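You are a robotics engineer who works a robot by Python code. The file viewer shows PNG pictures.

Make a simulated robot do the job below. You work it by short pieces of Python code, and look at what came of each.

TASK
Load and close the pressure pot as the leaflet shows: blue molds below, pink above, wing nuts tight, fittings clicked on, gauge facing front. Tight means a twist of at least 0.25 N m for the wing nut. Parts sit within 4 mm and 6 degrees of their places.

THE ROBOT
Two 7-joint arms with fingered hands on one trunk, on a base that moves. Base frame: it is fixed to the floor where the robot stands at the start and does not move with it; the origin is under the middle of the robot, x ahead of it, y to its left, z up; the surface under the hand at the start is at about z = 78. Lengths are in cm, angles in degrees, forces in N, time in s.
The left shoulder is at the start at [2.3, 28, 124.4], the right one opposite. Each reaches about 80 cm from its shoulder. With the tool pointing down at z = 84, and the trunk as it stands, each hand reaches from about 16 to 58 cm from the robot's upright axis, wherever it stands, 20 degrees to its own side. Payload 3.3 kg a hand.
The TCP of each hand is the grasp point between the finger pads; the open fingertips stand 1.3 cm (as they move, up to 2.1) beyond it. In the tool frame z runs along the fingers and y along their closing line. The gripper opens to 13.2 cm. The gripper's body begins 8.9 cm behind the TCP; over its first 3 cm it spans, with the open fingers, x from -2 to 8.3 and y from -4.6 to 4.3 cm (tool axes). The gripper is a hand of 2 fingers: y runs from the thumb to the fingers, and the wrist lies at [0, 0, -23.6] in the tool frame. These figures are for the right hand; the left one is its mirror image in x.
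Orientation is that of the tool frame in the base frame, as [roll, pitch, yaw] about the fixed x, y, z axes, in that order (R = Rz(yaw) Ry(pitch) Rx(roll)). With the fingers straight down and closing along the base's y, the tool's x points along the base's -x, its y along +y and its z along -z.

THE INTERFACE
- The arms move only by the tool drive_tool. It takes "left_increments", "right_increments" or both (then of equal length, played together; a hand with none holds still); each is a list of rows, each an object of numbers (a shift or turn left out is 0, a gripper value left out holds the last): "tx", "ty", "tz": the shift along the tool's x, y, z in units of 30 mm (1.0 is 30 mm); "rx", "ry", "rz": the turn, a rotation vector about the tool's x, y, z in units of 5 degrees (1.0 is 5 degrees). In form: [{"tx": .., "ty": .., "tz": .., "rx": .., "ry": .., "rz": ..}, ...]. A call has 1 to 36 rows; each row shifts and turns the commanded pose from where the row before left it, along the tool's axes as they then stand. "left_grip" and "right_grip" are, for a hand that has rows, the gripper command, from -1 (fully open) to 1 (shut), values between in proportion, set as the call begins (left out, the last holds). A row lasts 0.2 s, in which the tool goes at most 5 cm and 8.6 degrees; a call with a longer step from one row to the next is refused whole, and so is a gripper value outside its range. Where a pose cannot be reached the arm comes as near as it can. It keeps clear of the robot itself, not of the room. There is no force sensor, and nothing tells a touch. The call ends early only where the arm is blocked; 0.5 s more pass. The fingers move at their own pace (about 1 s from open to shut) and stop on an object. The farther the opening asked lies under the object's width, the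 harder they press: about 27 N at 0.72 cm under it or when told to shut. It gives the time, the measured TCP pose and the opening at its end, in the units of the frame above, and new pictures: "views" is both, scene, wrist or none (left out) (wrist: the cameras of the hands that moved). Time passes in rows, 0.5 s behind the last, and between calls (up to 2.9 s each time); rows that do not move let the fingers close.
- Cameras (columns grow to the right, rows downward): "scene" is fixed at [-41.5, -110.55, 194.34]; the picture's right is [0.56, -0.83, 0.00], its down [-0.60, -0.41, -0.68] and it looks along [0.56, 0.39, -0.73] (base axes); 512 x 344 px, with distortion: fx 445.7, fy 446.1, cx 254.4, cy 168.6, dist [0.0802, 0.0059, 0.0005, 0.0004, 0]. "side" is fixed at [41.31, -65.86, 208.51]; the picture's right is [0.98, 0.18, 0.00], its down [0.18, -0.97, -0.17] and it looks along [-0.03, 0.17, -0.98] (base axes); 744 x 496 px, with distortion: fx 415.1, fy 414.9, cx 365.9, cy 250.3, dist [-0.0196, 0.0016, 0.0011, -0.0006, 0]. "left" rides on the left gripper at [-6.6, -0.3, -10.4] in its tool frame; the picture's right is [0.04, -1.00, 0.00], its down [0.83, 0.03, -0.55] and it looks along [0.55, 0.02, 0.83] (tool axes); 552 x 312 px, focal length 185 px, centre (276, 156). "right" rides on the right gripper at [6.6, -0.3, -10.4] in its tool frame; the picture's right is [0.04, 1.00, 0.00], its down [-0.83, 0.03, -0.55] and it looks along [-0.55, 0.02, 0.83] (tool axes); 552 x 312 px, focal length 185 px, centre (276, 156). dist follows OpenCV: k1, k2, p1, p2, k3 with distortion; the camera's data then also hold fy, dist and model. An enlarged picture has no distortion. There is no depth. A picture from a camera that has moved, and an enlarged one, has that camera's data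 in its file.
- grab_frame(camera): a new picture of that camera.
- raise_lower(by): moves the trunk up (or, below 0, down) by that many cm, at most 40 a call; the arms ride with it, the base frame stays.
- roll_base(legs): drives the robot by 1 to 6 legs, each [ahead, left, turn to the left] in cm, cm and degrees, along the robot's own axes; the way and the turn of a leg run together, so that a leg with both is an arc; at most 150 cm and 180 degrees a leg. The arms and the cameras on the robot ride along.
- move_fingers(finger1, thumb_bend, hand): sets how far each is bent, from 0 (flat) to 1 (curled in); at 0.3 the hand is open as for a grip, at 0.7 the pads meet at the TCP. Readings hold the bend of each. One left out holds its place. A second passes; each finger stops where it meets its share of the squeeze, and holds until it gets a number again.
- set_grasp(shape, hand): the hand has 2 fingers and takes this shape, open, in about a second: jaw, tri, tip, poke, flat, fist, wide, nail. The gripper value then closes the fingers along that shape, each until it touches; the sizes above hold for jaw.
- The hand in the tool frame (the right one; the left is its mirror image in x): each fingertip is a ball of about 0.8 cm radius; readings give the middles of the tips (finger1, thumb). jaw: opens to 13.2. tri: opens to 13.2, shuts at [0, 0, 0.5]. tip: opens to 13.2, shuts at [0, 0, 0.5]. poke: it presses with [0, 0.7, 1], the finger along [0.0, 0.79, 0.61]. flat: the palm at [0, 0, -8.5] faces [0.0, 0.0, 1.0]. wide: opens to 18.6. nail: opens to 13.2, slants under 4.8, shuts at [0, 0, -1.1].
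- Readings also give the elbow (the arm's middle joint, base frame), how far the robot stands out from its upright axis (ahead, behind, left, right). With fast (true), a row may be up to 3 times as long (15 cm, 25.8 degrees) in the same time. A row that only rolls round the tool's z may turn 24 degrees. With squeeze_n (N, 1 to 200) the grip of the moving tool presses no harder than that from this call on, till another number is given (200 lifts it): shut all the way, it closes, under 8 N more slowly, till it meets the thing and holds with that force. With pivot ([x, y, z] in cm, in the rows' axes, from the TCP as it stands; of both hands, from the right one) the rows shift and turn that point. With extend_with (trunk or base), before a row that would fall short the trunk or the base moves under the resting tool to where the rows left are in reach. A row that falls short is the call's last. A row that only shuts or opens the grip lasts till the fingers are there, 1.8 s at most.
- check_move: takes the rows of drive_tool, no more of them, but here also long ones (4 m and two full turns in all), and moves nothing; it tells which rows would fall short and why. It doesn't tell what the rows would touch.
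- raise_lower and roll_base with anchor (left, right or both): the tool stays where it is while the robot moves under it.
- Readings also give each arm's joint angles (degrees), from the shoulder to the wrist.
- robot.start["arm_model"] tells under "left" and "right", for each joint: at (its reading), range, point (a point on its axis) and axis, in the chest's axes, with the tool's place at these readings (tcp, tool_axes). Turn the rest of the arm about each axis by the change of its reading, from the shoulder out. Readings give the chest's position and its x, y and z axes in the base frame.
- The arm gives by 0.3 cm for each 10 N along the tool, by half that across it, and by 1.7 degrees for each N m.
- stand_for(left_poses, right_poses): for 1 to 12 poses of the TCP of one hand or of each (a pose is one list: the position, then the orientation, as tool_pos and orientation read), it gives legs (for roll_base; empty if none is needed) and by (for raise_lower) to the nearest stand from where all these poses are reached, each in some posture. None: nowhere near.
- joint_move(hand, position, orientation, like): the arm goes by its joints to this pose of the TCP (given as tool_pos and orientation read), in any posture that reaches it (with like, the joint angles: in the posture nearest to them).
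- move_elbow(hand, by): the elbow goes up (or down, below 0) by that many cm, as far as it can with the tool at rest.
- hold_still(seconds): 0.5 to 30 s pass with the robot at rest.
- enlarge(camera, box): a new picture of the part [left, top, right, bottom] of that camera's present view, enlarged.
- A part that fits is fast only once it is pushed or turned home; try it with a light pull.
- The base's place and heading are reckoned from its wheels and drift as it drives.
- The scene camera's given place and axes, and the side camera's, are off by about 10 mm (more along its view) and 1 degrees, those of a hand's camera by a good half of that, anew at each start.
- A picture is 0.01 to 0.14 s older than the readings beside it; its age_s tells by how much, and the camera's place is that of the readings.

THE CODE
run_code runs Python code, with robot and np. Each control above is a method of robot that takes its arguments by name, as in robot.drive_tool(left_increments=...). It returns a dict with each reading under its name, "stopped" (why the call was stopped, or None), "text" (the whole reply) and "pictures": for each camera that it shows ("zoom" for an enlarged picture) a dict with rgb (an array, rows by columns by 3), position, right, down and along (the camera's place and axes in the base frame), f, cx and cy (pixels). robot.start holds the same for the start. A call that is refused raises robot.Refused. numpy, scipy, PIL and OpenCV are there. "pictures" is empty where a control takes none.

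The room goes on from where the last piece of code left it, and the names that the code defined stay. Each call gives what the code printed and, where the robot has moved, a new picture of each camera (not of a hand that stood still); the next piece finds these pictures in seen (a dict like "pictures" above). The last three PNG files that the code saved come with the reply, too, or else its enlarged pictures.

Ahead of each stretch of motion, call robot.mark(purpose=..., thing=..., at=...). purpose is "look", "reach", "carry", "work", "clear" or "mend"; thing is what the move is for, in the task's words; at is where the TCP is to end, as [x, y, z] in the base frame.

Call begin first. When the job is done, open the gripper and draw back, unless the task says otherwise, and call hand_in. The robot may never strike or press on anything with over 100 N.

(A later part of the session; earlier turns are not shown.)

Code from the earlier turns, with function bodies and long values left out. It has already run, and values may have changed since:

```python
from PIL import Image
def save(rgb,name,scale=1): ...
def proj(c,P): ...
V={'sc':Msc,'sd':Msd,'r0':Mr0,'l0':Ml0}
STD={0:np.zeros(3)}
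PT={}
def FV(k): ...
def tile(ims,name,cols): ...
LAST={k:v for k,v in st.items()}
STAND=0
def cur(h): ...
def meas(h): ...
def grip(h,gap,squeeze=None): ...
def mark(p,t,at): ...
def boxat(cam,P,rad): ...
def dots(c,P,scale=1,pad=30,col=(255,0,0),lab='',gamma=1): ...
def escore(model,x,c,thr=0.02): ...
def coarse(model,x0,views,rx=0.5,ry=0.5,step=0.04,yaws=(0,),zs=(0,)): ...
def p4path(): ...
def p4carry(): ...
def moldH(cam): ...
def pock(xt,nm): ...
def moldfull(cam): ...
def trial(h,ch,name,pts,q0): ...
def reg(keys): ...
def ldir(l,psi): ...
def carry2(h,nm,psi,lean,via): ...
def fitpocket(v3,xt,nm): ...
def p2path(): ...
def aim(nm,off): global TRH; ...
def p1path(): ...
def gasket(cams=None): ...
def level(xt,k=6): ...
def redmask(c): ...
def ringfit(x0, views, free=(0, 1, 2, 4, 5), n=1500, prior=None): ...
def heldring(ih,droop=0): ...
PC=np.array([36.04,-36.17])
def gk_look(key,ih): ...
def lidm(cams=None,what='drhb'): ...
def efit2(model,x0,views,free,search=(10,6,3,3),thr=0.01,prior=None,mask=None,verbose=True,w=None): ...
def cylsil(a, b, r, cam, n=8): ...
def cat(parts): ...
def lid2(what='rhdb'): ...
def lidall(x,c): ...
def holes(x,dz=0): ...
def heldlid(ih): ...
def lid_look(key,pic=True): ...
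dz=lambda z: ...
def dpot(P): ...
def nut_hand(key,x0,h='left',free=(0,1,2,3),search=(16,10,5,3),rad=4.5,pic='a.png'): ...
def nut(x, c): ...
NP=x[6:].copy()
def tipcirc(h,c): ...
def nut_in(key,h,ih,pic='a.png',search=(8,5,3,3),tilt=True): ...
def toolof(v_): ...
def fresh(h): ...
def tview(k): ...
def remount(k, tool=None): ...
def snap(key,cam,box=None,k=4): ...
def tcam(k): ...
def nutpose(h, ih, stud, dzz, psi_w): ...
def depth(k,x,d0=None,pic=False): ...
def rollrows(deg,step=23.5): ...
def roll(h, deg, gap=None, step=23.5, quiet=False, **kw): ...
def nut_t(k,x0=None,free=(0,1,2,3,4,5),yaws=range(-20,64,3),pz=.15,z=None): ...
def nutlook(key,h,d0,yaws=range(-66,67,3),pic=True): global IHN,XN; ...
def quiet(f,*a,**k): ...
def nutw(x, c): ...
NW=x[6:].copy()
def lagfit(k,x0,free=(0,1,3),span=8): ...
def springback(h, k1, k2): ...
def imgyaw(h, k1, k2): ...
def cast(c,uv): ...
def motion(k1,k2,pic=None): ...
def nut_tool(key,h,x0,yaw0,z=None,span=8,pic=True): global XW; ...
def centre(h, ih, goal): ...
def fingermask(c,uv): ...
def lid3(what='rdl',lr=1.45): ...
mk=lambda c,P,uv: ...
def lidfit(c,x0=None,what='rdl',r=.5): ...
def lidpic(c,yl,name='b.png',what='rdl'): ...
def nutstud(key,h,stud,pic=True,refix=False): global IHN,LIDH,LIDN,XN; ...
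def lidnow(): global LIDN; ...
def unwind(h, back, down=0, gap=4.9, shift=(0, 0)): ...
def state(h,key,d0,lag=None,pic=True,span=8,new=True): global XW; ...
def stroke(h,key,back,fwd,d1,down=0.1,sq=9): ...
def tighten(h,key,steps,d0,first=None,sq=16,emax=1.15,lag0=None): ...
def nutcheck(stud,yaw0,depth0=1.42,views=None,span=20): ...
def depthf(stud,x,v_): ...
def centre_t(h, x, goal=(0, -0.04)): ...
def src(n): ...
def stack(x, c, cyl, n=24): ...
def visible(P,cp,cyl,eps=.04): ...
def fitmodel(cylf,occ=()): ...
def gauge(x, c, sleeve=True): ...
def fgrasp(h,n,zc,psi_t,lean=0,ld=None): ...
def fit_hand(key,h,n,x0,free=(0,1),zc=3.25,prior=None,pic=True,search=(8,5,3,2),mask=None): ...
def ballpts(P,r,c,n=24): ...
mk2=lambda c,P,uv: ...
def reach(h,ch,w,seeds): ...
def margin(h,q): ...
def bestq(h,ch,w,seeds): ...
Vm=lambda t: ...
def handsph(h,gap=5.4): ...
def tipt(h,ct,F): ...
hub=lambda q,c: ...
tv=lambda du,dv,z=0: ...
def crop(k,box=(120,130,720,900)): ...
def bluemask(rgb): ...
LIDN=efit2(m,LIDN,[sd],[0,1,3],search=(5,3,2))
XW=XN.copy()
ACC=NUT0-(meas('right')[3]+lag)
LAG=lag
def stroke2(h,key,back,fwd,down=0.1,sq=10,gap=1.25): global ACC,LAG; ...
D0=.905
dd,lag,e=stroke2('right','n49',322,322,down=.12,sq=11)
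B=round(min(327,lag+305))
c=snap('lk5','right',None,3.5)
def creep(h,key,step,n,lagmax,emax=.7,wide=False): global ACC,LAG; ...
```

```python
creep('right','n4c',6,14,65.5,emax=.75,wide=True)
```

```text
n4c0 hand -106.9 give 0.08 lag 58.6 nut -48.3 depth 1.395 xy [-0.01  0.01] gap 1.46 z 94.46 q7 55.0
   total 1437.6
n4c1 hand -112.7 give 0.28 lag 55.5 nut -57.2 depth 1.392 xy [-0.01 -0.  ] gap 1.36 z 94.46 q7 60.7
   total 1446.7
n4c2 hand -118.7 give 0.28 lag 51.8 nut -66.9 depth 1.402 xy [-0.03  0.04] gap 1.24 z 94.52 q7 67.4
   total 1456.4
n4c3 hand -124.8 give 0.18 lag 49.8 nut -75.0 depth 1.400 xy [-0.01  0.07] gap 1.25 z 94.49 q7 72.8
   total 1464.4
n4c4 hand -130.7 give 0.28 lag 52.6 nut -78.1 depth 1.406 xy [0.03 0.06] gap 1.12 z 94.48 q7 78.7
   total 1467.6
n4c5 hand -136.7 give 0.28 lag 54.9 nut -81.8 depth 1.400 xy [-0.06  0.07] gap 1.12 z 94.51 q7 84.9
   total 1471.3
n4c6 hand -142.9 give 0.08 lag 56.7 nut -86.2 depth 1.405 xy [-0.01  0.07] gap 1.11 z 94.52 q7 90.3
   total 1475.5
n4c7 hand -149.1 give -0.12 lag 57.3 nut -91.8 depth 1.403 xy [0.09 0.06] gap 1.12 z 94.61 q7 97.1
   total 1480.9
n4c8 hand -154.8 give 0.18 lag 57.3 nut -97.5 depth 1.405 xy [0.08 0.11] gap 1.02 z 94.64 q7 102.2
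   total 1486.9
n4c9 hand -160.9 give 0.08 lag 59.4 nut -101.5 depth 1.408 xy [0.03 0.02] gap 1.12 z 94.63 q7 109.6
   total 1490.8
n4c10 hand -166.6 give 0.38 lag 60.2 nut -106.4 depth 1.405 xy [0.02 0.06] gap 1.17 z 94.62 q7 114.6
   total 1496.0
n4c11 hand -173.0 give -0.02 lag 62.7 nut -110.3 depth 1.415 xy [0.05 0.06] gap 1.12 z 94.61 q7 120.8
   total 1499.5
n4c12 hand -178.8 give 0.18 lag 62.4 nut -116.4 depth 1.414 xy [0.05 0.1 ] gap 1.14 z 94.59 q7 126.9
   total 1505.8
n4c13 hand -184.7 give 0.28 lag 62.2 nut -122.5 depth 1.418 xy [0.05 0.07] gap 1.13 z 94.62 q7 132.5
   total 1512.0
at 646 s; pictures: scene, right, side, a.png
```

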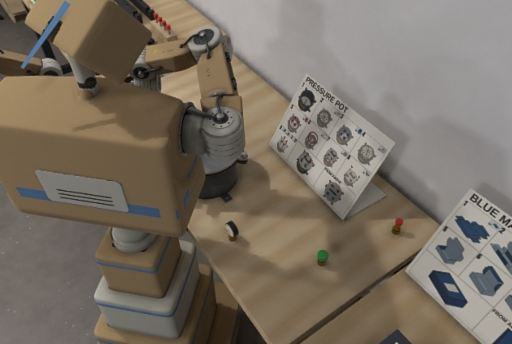

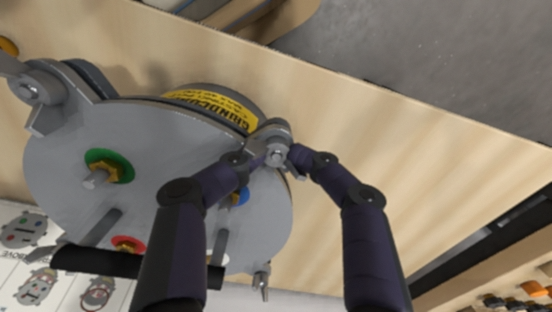

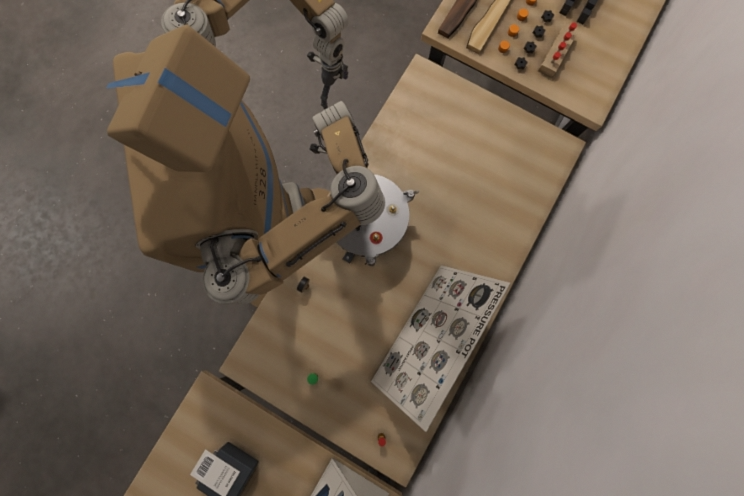

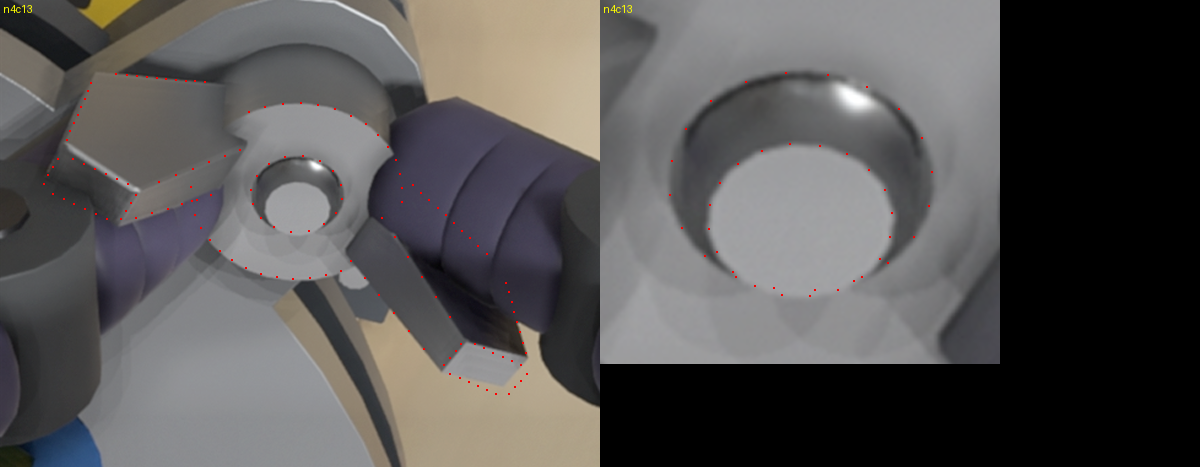

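```python
sd=snap('lid5','side',boxat('side',np.r_[PC,93.5],17),6);m=lid3('rdl',1.4)
y=efit2(m,LIDN,[sd],[0,1,3],search=(8,5,3,2));print(y[:6].round(2))
ims=[]
for s_,y_ in(('SBL',0),('SBR',38.4)):
    x,im=nutcheck(s_,y_,views=[1],span=88);ims.append(im[1])
c=snap('r40','right',None,4)
yh=efit2(m,LIDN,[c],[0,1,2,3,4,5],search=(12,8,5,3,3),prior={3:.3,4:.3,5:.3},mask=mk);print(yh[:6].round(2),holes(yh)[:,2].round(2))
x=np.r_[PT['SFR']-[0,0,1.4]+[-.15,-.1,0],5,0,0,NW]
x=coarse(lambda q:nutw(q,c),x,[c],rx=.2,ry=.2,step=.1,yaws=np.arange(-90,90,3));x=efit2(nutw,x,[c],[0,1,3],search=(6,4,3));print('SFR',x[:4].round(2))
ims.append(dots(c,nutw(x,c)[0],500,pad=30,gamma=.8))
tile(ims,'a.png',3)
save(c['rgb'],'b.png',.8)
```

```text
efit n [188] med 0.53 inl 0.74
[ 35.92 -36.22  93.18  69.96  -0.01   0.11]
SBL offset [-0.   -0.   -1.32] yaw world 14.8
SBR offset [-0.01 -0.01 -1.39] yaw world 44.6
efit n [187] med 0.49 inl 0.85
[ 35.97 -36.32  93.24  70.08   0.01   0.17] [93.25 93.21 93.22 93.28]
efit n [93] med 0.42 inl 0.69
SFR [ 22.58 -39.24  93.2    8.18]
at 646 s; pictures: a.png, b.png
```

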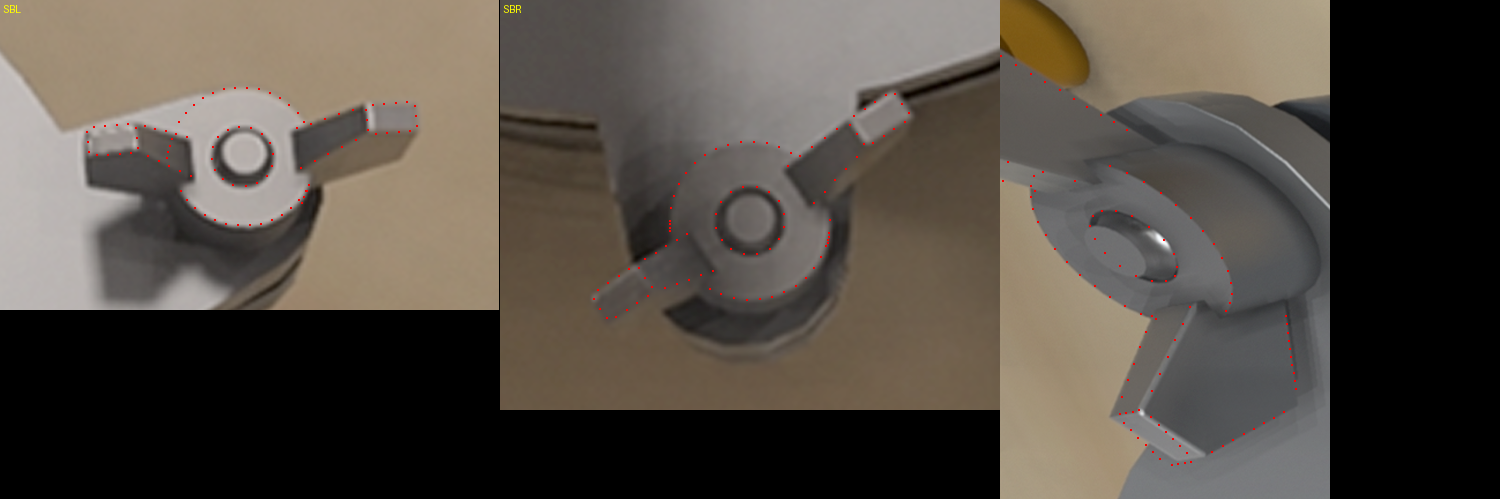

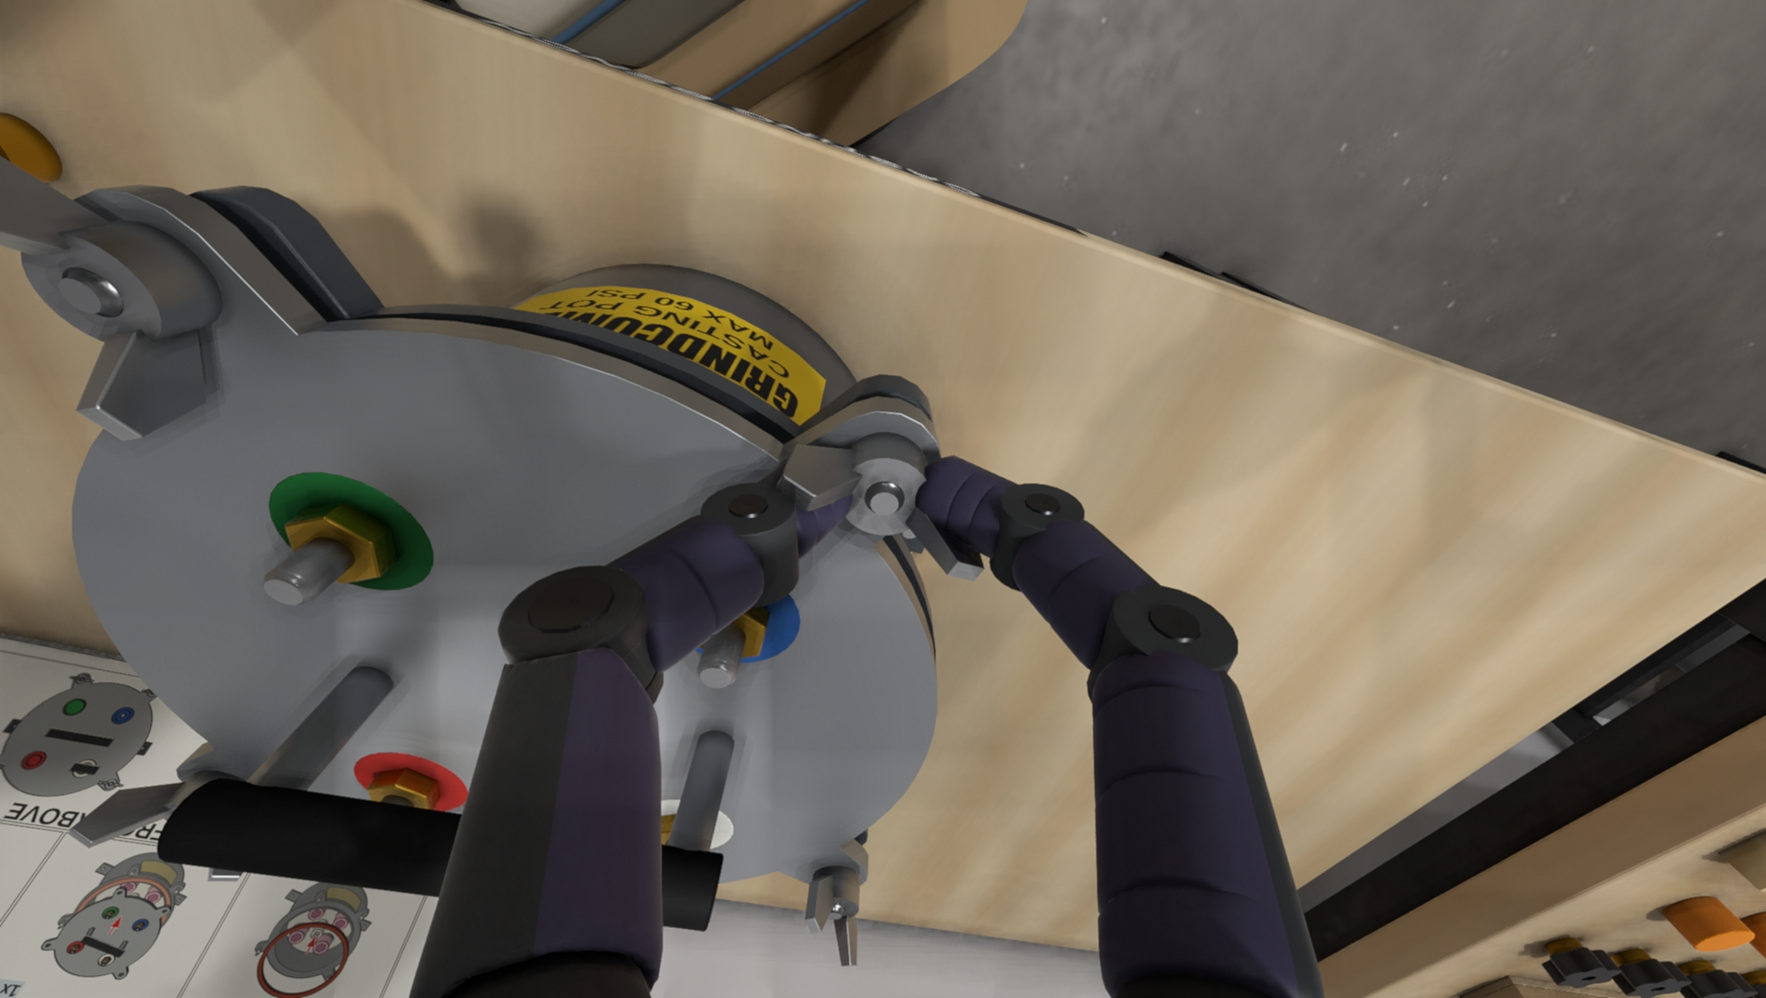

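```python
def tnow(): return robot.grab_frame(camera='scene').get('time_s')
roll('right',4,quiet=True);print(LAST['time_s'],LAST['right_finger_gap'],LAST['right_fingertips'],LAST['right_bend'])
for i in range(3):
    dd,lag,e=state('right','n4d%d'%i,1.41,LAG+2,span=6);print(tnow())
ACC+=4-(lag-LAG);LAG=lag;print(ACC)
tile([Image.fromarray((255*(V[k]['rgb']/255.)**.75).astype(np.uint8)) for k in('n4d0','n4d1','n4d2')],'a.png',3)
tile([Image.fromarray((255*(V[k]['rgb']/255.)**.75).astype(np.uint8)).resize((330,400)) for k in ['n4b3']+['n4c%d'%i for i in range(14)]],'b.png',5)
```

```text
646.7 1.13 [[0.02, 1.41, 0.61], [-0.05, -1.33, 0.54]] [0.66, 0.67]
n4d0 hand -188.7 give 0.28 lag 60.3 nut -128.4 depth 1.417 xy [0.03 0.09] gap 1.13 z 94.64 q7 136.1
None
n4d1 hand -188.7 give 0.28 lag 60.4 nut -128.3 depth 1.417 xy [0.03 0.09] gap 1.13 z 94.64 q7 136.1
None
n4d2 hand -188.7 give 0.28 lag 60.4 nut -128.3 depth 1.416 xy [0.03 0.09] gap 1.13 z 94.64 q7 136.1
None
1517.8438668599022
at 647 s; pictures: scene, right, side, a.png, b.png
```

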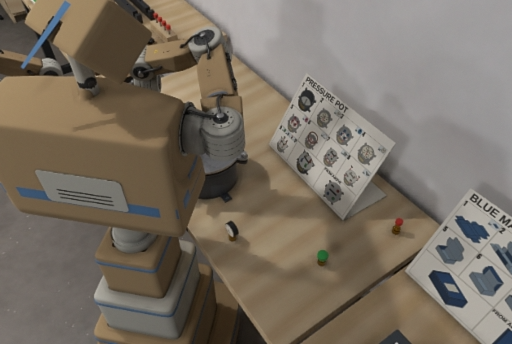

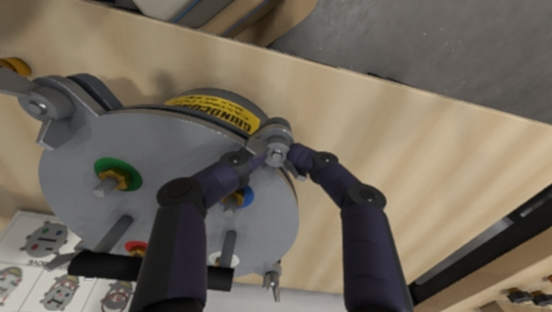

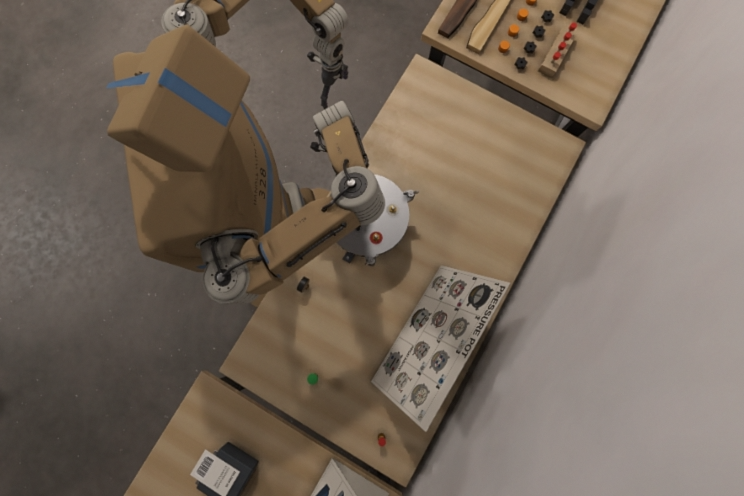

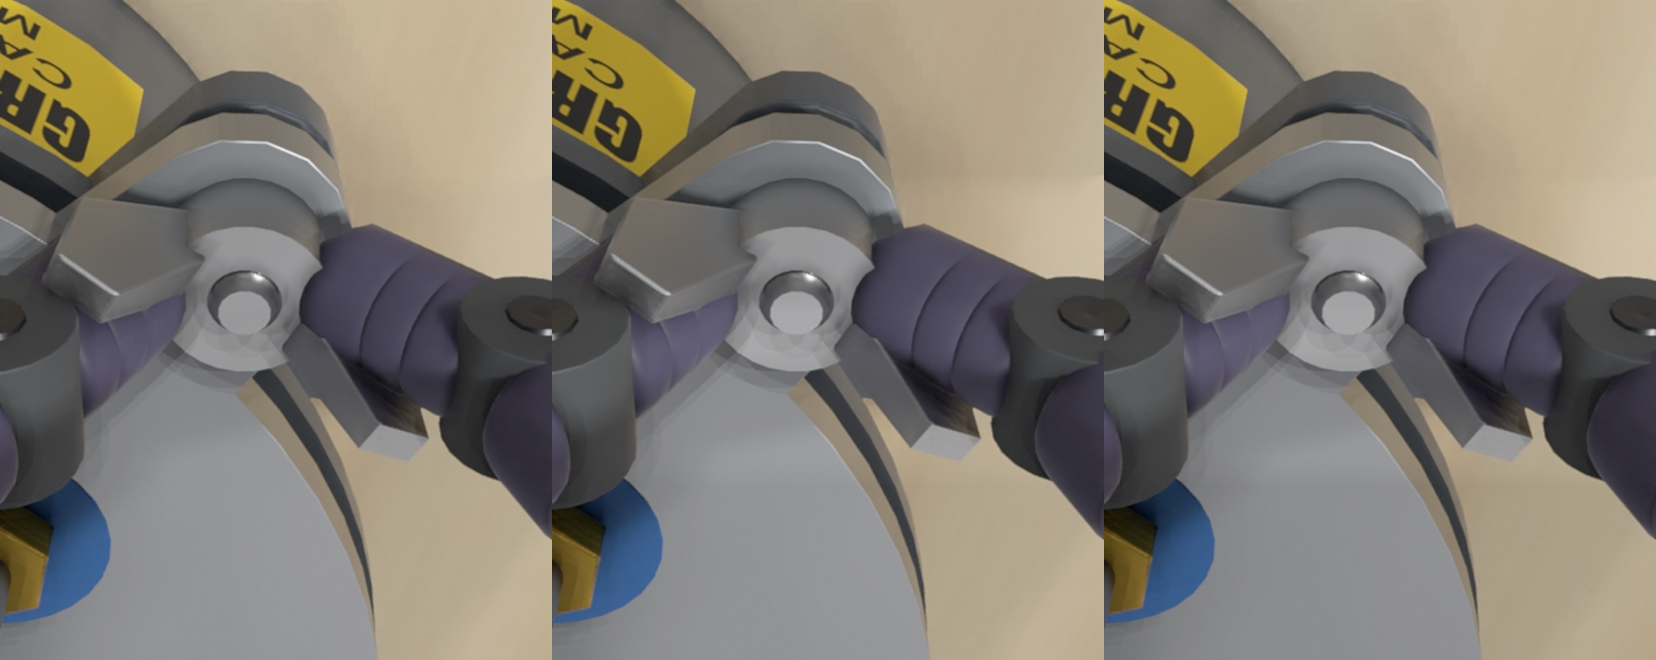

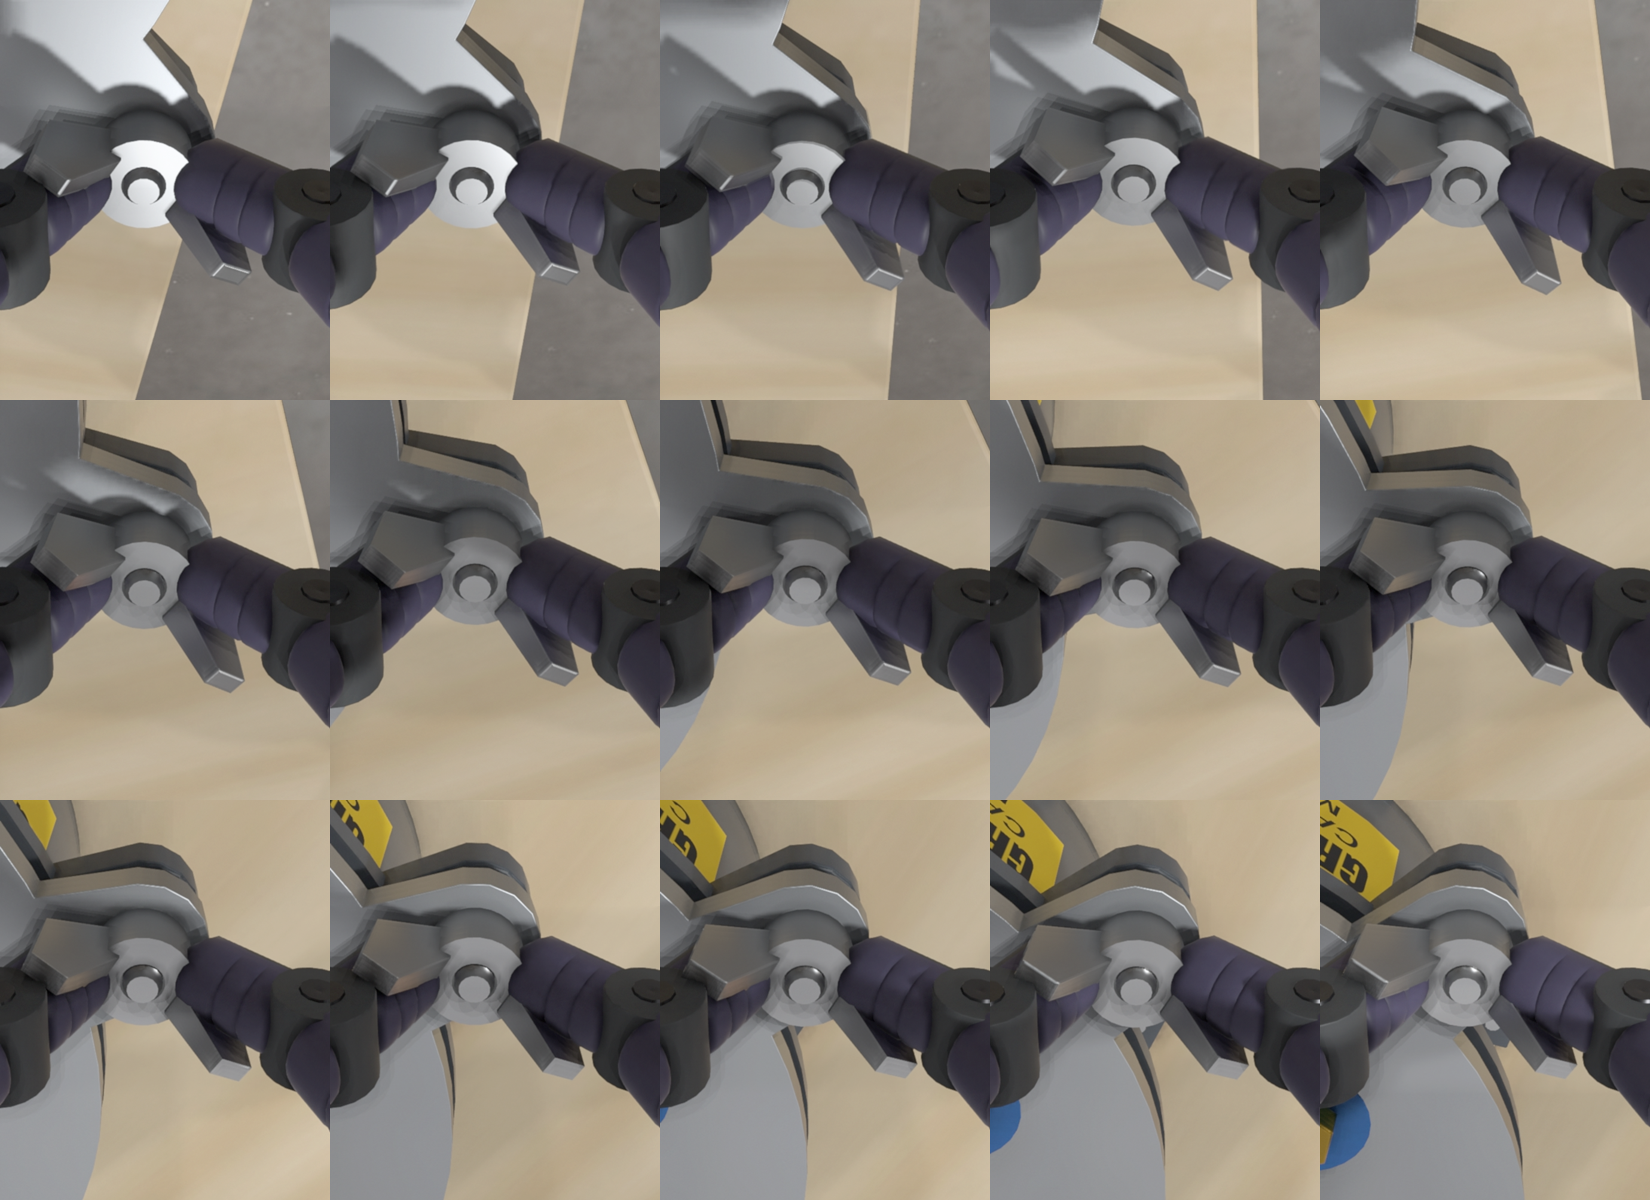

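```python
def yaw_in(k,stud,y0,span=40):
    c=FV(k);uv=proj(c,PT[stud]);H,W=c['rgb'].shape[:2]
    if not(20<uv[0]<W-20 and 20<uv[1]<H-20) or (c['name'] in('left','right') and fingermask(c,uv[None])[0]): return None,None
    x=np.r_[PT[stud]-[0,0,1.4]+([-.15,-.1,0] if c['name']=='right' else 0),y0,0,0,NW]
    x=coarse(lambda q:nutw(q,c),x,[c],rx=.2,ry=.2,step=.1,yaws=np.arange(-span,span+1,3));x=efit2(nutw,x,[c],[0,1,3],search=(4,3,2),verbose=False)
    return x[3],dots(c,nutw(x,c)[0][::2],260,pad=15,gamma=.8,lab=k)
ims=[]
for k in ['r20','r30','m_side','lidall','n43','n44']+['n4b%dw'%i for i in range(4)]+['n4c%dw'%i for i in range(14)]+['r40','lid5']:
    y,im=yaw_in(k,'SBL',-5,30)
    if y is not None: print(k,round(y,1),end='; ');ims.append(im)
tile(ims,'a.png',7)
```

```text
r20 -21.0; m_side -16.5; lidall -6.5; n43 -6.1; n44 -6.1; n4c0w 15.8; n4c1w 0.9; n4c2w 9.3; n4c3w 9.0; n4c4w 8.8; n4c5w 10.3; n4c11w 14.8; n4c12w 15.3; n4c13w 15.5; r40 15.8; lid5 14.8;
at 647 s; pictures: a.png
```

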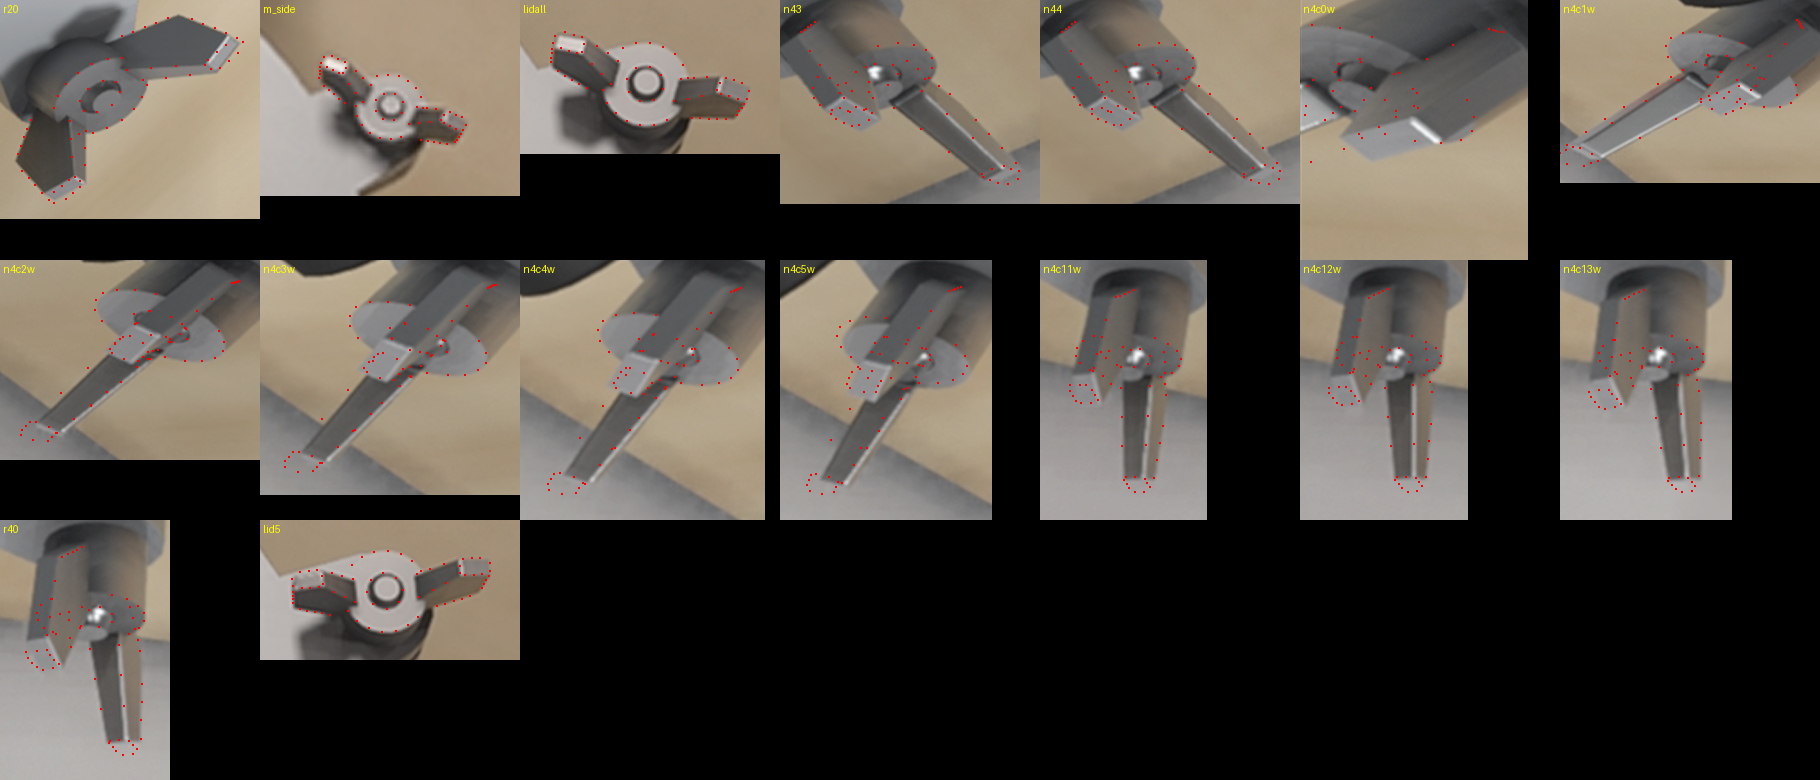

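```python
YAW={'SBL':14.8,'SBR':44.6,'SFR':8.2,'SFL':0}
def nuts(studs=('SBL','SBR'),span=12):
    o={}
    for s_ in studs:
        sd=snap('_n'+s_,'side',boxat('side',PT[s_]+[0,0,.3],3.2),6);x=np.r_[PT[s_]-[0,0,1.38],YAW[s_],0,0,NP]
        best=max((escore(lambda q:nut(q,sd),x+np.r_[0,0,0,a,np.zeros(10)],sd),a) for a in np.arange(-span,span+1,2));x[3]+=best[1]
        x=efit2(nut,x,[sd],[0,1,3],search=(4,3,2),verbose=False,prior={0:.03,1:.03});YAW[s_]=x[3];o[s_]=round(float(x[3]),1)
    print('   t',LAST['time_s'],o);return o
nuts()
for i in range(5):
    done=creep('right','n4e%d_'%i,6,1,67,emax=.75);nuts()
    if done: break
```

```text
t 646.7 {'SBL': 14.9, 'SBR': 44.7}
n4e0_0 hand -194.6 give 0.38 lag 61.4 nut -133.2 depth 1.408 xy [0.05 0.09] gap 1.19 z 94.63 q7 142.4
   total 1522.8
   t 647.6 {'SBL': 15.7, 'SBR': 44.9}
n4e1_0 hand -200.7 give 0.28 lag 64.6 nut -136.1 depth 1.420 xy [0.01 0.01] gap 1.13 z 94.62 q7 148.1
   total 1525.6
   t 648.3 {'SBL': 15.7, 'SBR': 44.9}
n4e2_0 hand -206.7 give 0.28 lag 70.1 nut -136.6 depth 1.418 xy [0.04 0.04] gap 1.15 z 94.62 q7 153.6
   total 1526.1
   t 649.1 {'SBL': 15.7, 'SBR': 45.0}
at 649 s; pictures: scene, right, side, a.png
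```

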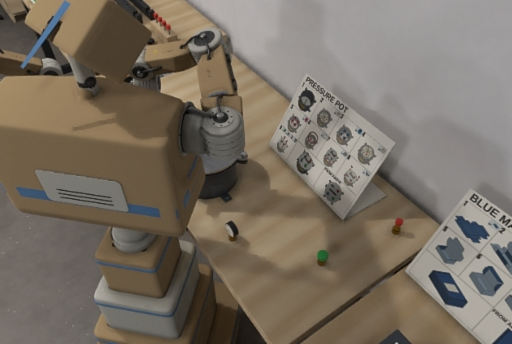

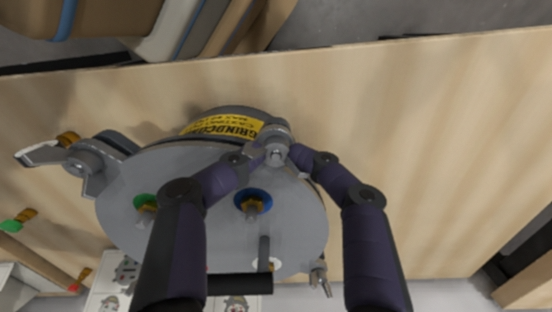

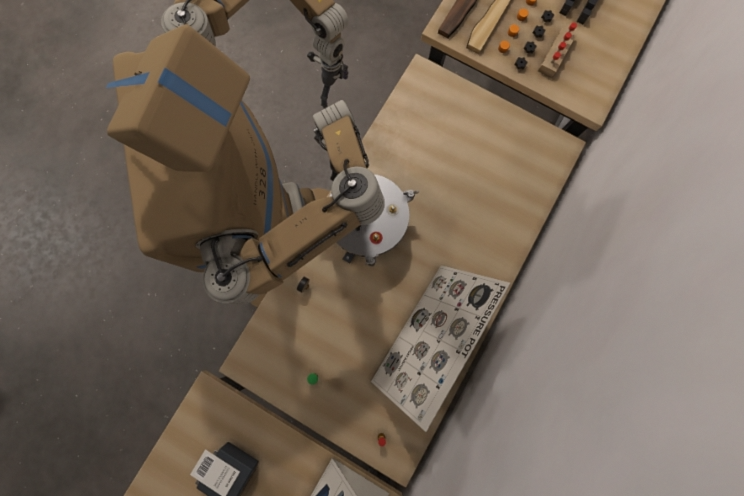

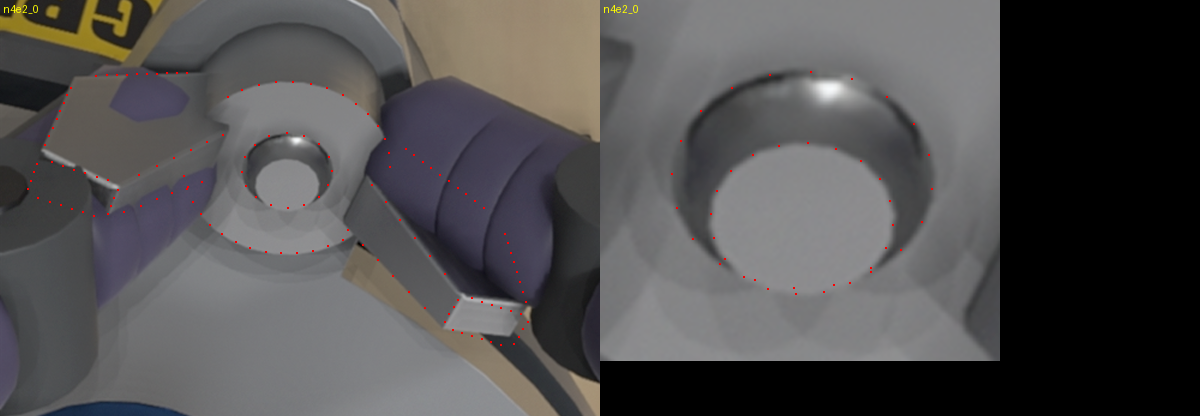

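```python
snap('t5','right',None,4)
grip('right',4.9)
snap('t6','right',None,4);motion('t5','t6')
dd,lag,e=state('right','n4f',1.41,LAG,span=14);nuts()
YAW['SFL']=(meas('right')[3]+lag+STD[STAND][2])%180;print('nut world yaw',YAW['SFL'])
```

```text
right t 650.2 meas [  26.85  -24.51   94.59 -207.     -0.22    0.45] err [ 0.12 -0.05 -0.01 -0.02 -0.22  0.45] gap 5.05 q [96.9, -14.7, -105.1, 88.0, -73.9, 6.7, 153.7] elb [34.45, -42.46, 130.65]
 tips [[-0.05, 3.47, 0.47], [0.01, -3.38, 0.48]] bend [0.55, 0.55]
turn [-0.01  0.   -0.32] +- 0.0 shift [ 0.09  0.04 -0.06] n [20 31 16 37] med 0.44
n4f hand -207.0 give -0.02 lag 70.8 nut -136.2 depth 1.404 xy [0.01 0.01] gap 5.05 z 94.59 q7 153.7
   t 650.2 {'SBL': 15.5, 'SBR': 45.0}
nut world yaw 43.77987450857114
at 650 s; pictures: scene, right, side, a.png
```

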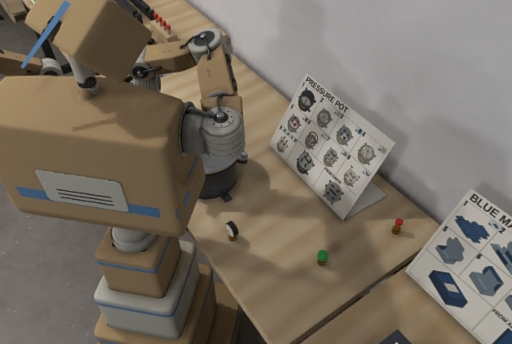

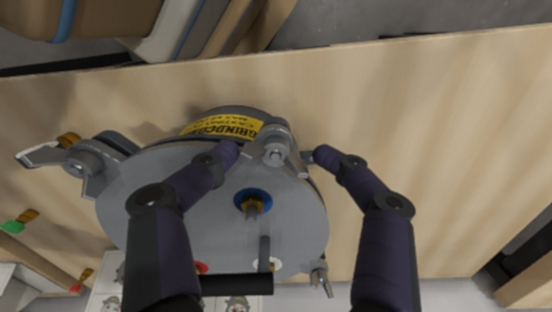

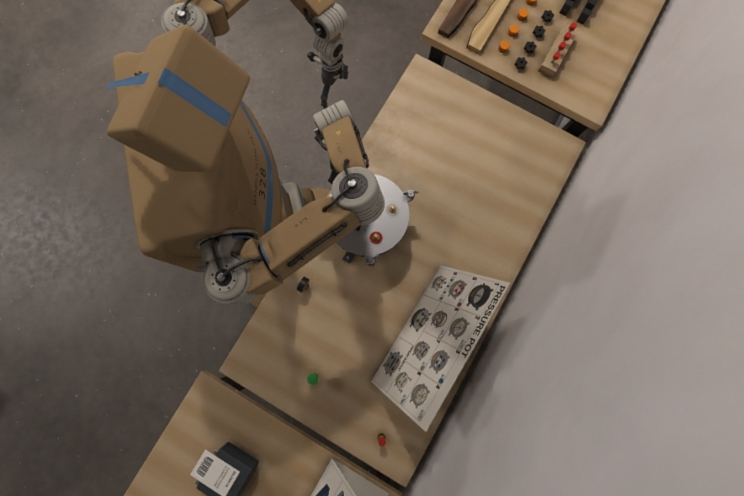

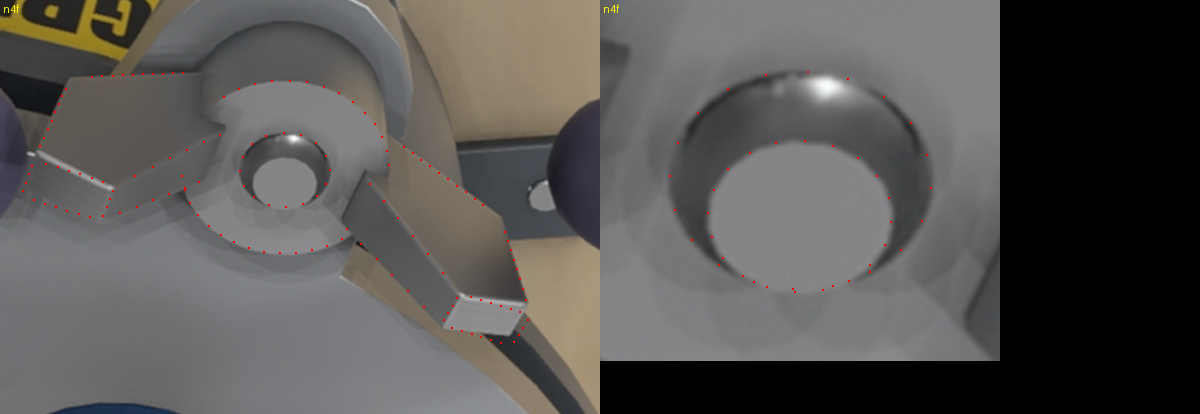

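```python
mark('work','wing nut',cur('right'))
LAG=70.8;B=195
unwind('right',B,0.06);l0=LAG-B+180
roll('right',4,gap=0,squeeze_n=13,quiet=True)
dd,LAG,e=state('right','n4g',1.41,l0+3,span=8);ACC+=4-(LAG-l0);print(ACC);nuts()
```

```text
n4g hand -15.8 give 0.18 lag 59.0 nut 43.2 depth 1.425 xy [ 0.04 -0.05] gap 1.29 z 94.51 q7 -32.7
1526.8268664223228
   t 655.3 {'SBL': 15.7, 'SBR': 45.2}
at 655 s; pictures: scene, right, side, a.png
```

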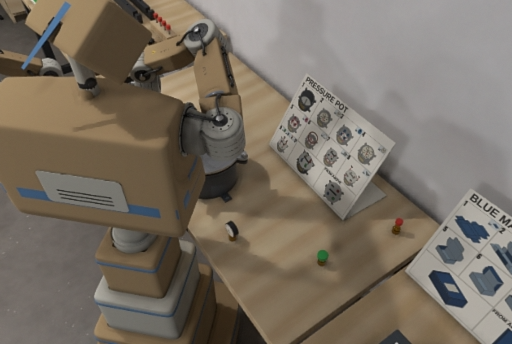

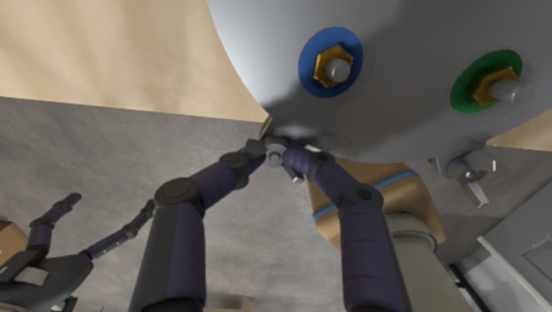

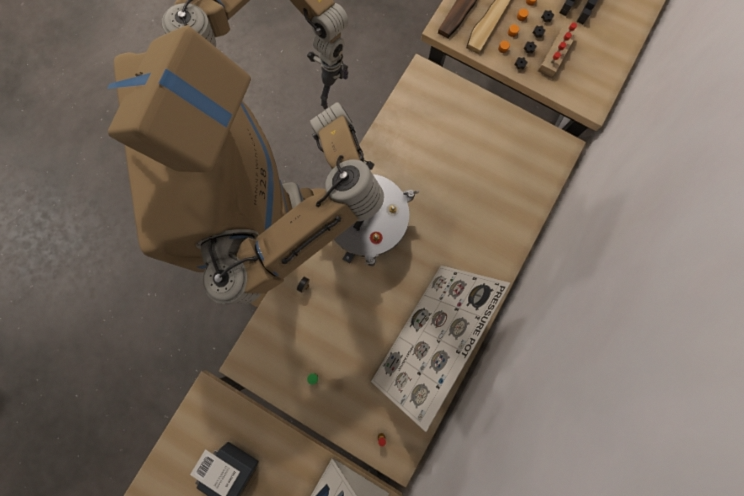

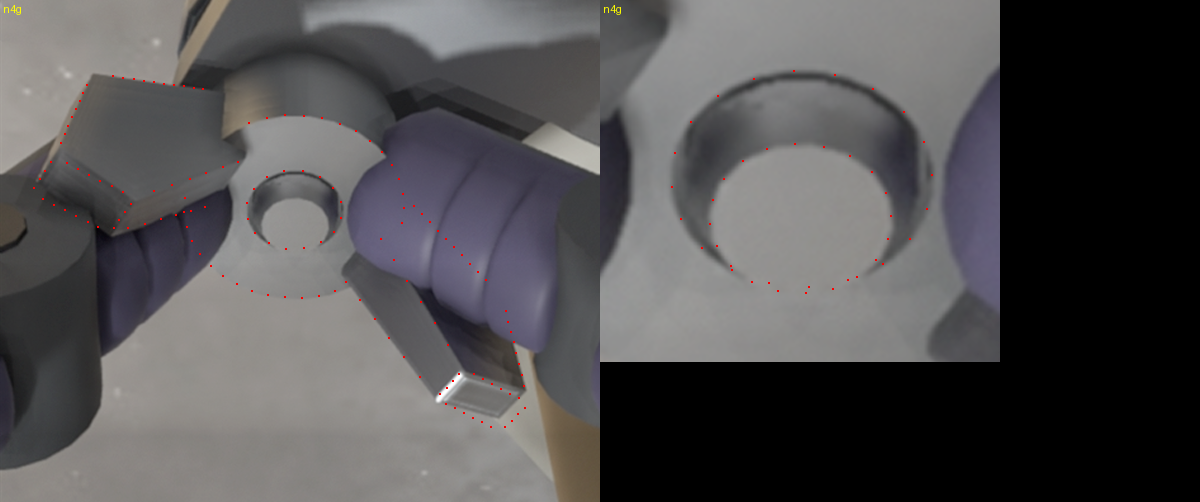

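```python
c=snap('lk6','right',None,3.5);save(np.clip(255*(c['rgb']/220.)**.6,0,255).astype(np.uint8),'b.png')
for i in range(8):
    done=creep('right','n4h%d_'%i,4,1,68.5,emax=.75);nuts()
    if done: break
```

```text
n4h0_0 hand -19.4 give 0.58 lag 62.2 nut 42.8 depth 1.428 xy [ 0.04 -0.03] gap 1.29 z 94.52 q7 -29.7
   total 1527.7
   t 656.0 {'SBL': 15.8, 'SBR': 45.3}
n4h1_0 hand -23.2 give 0.78 lag 64.8 nut 41.6 depth 1.430 xy [ 0.03 -0.03] gap 1.29 z 94.52 q7 -26.4
   total 1529.0
   t 656.6 {'SBL': 15.7, 'SBR': 45.2}
at 657 s; pictures: scene, right, side, b.png, a.png
```

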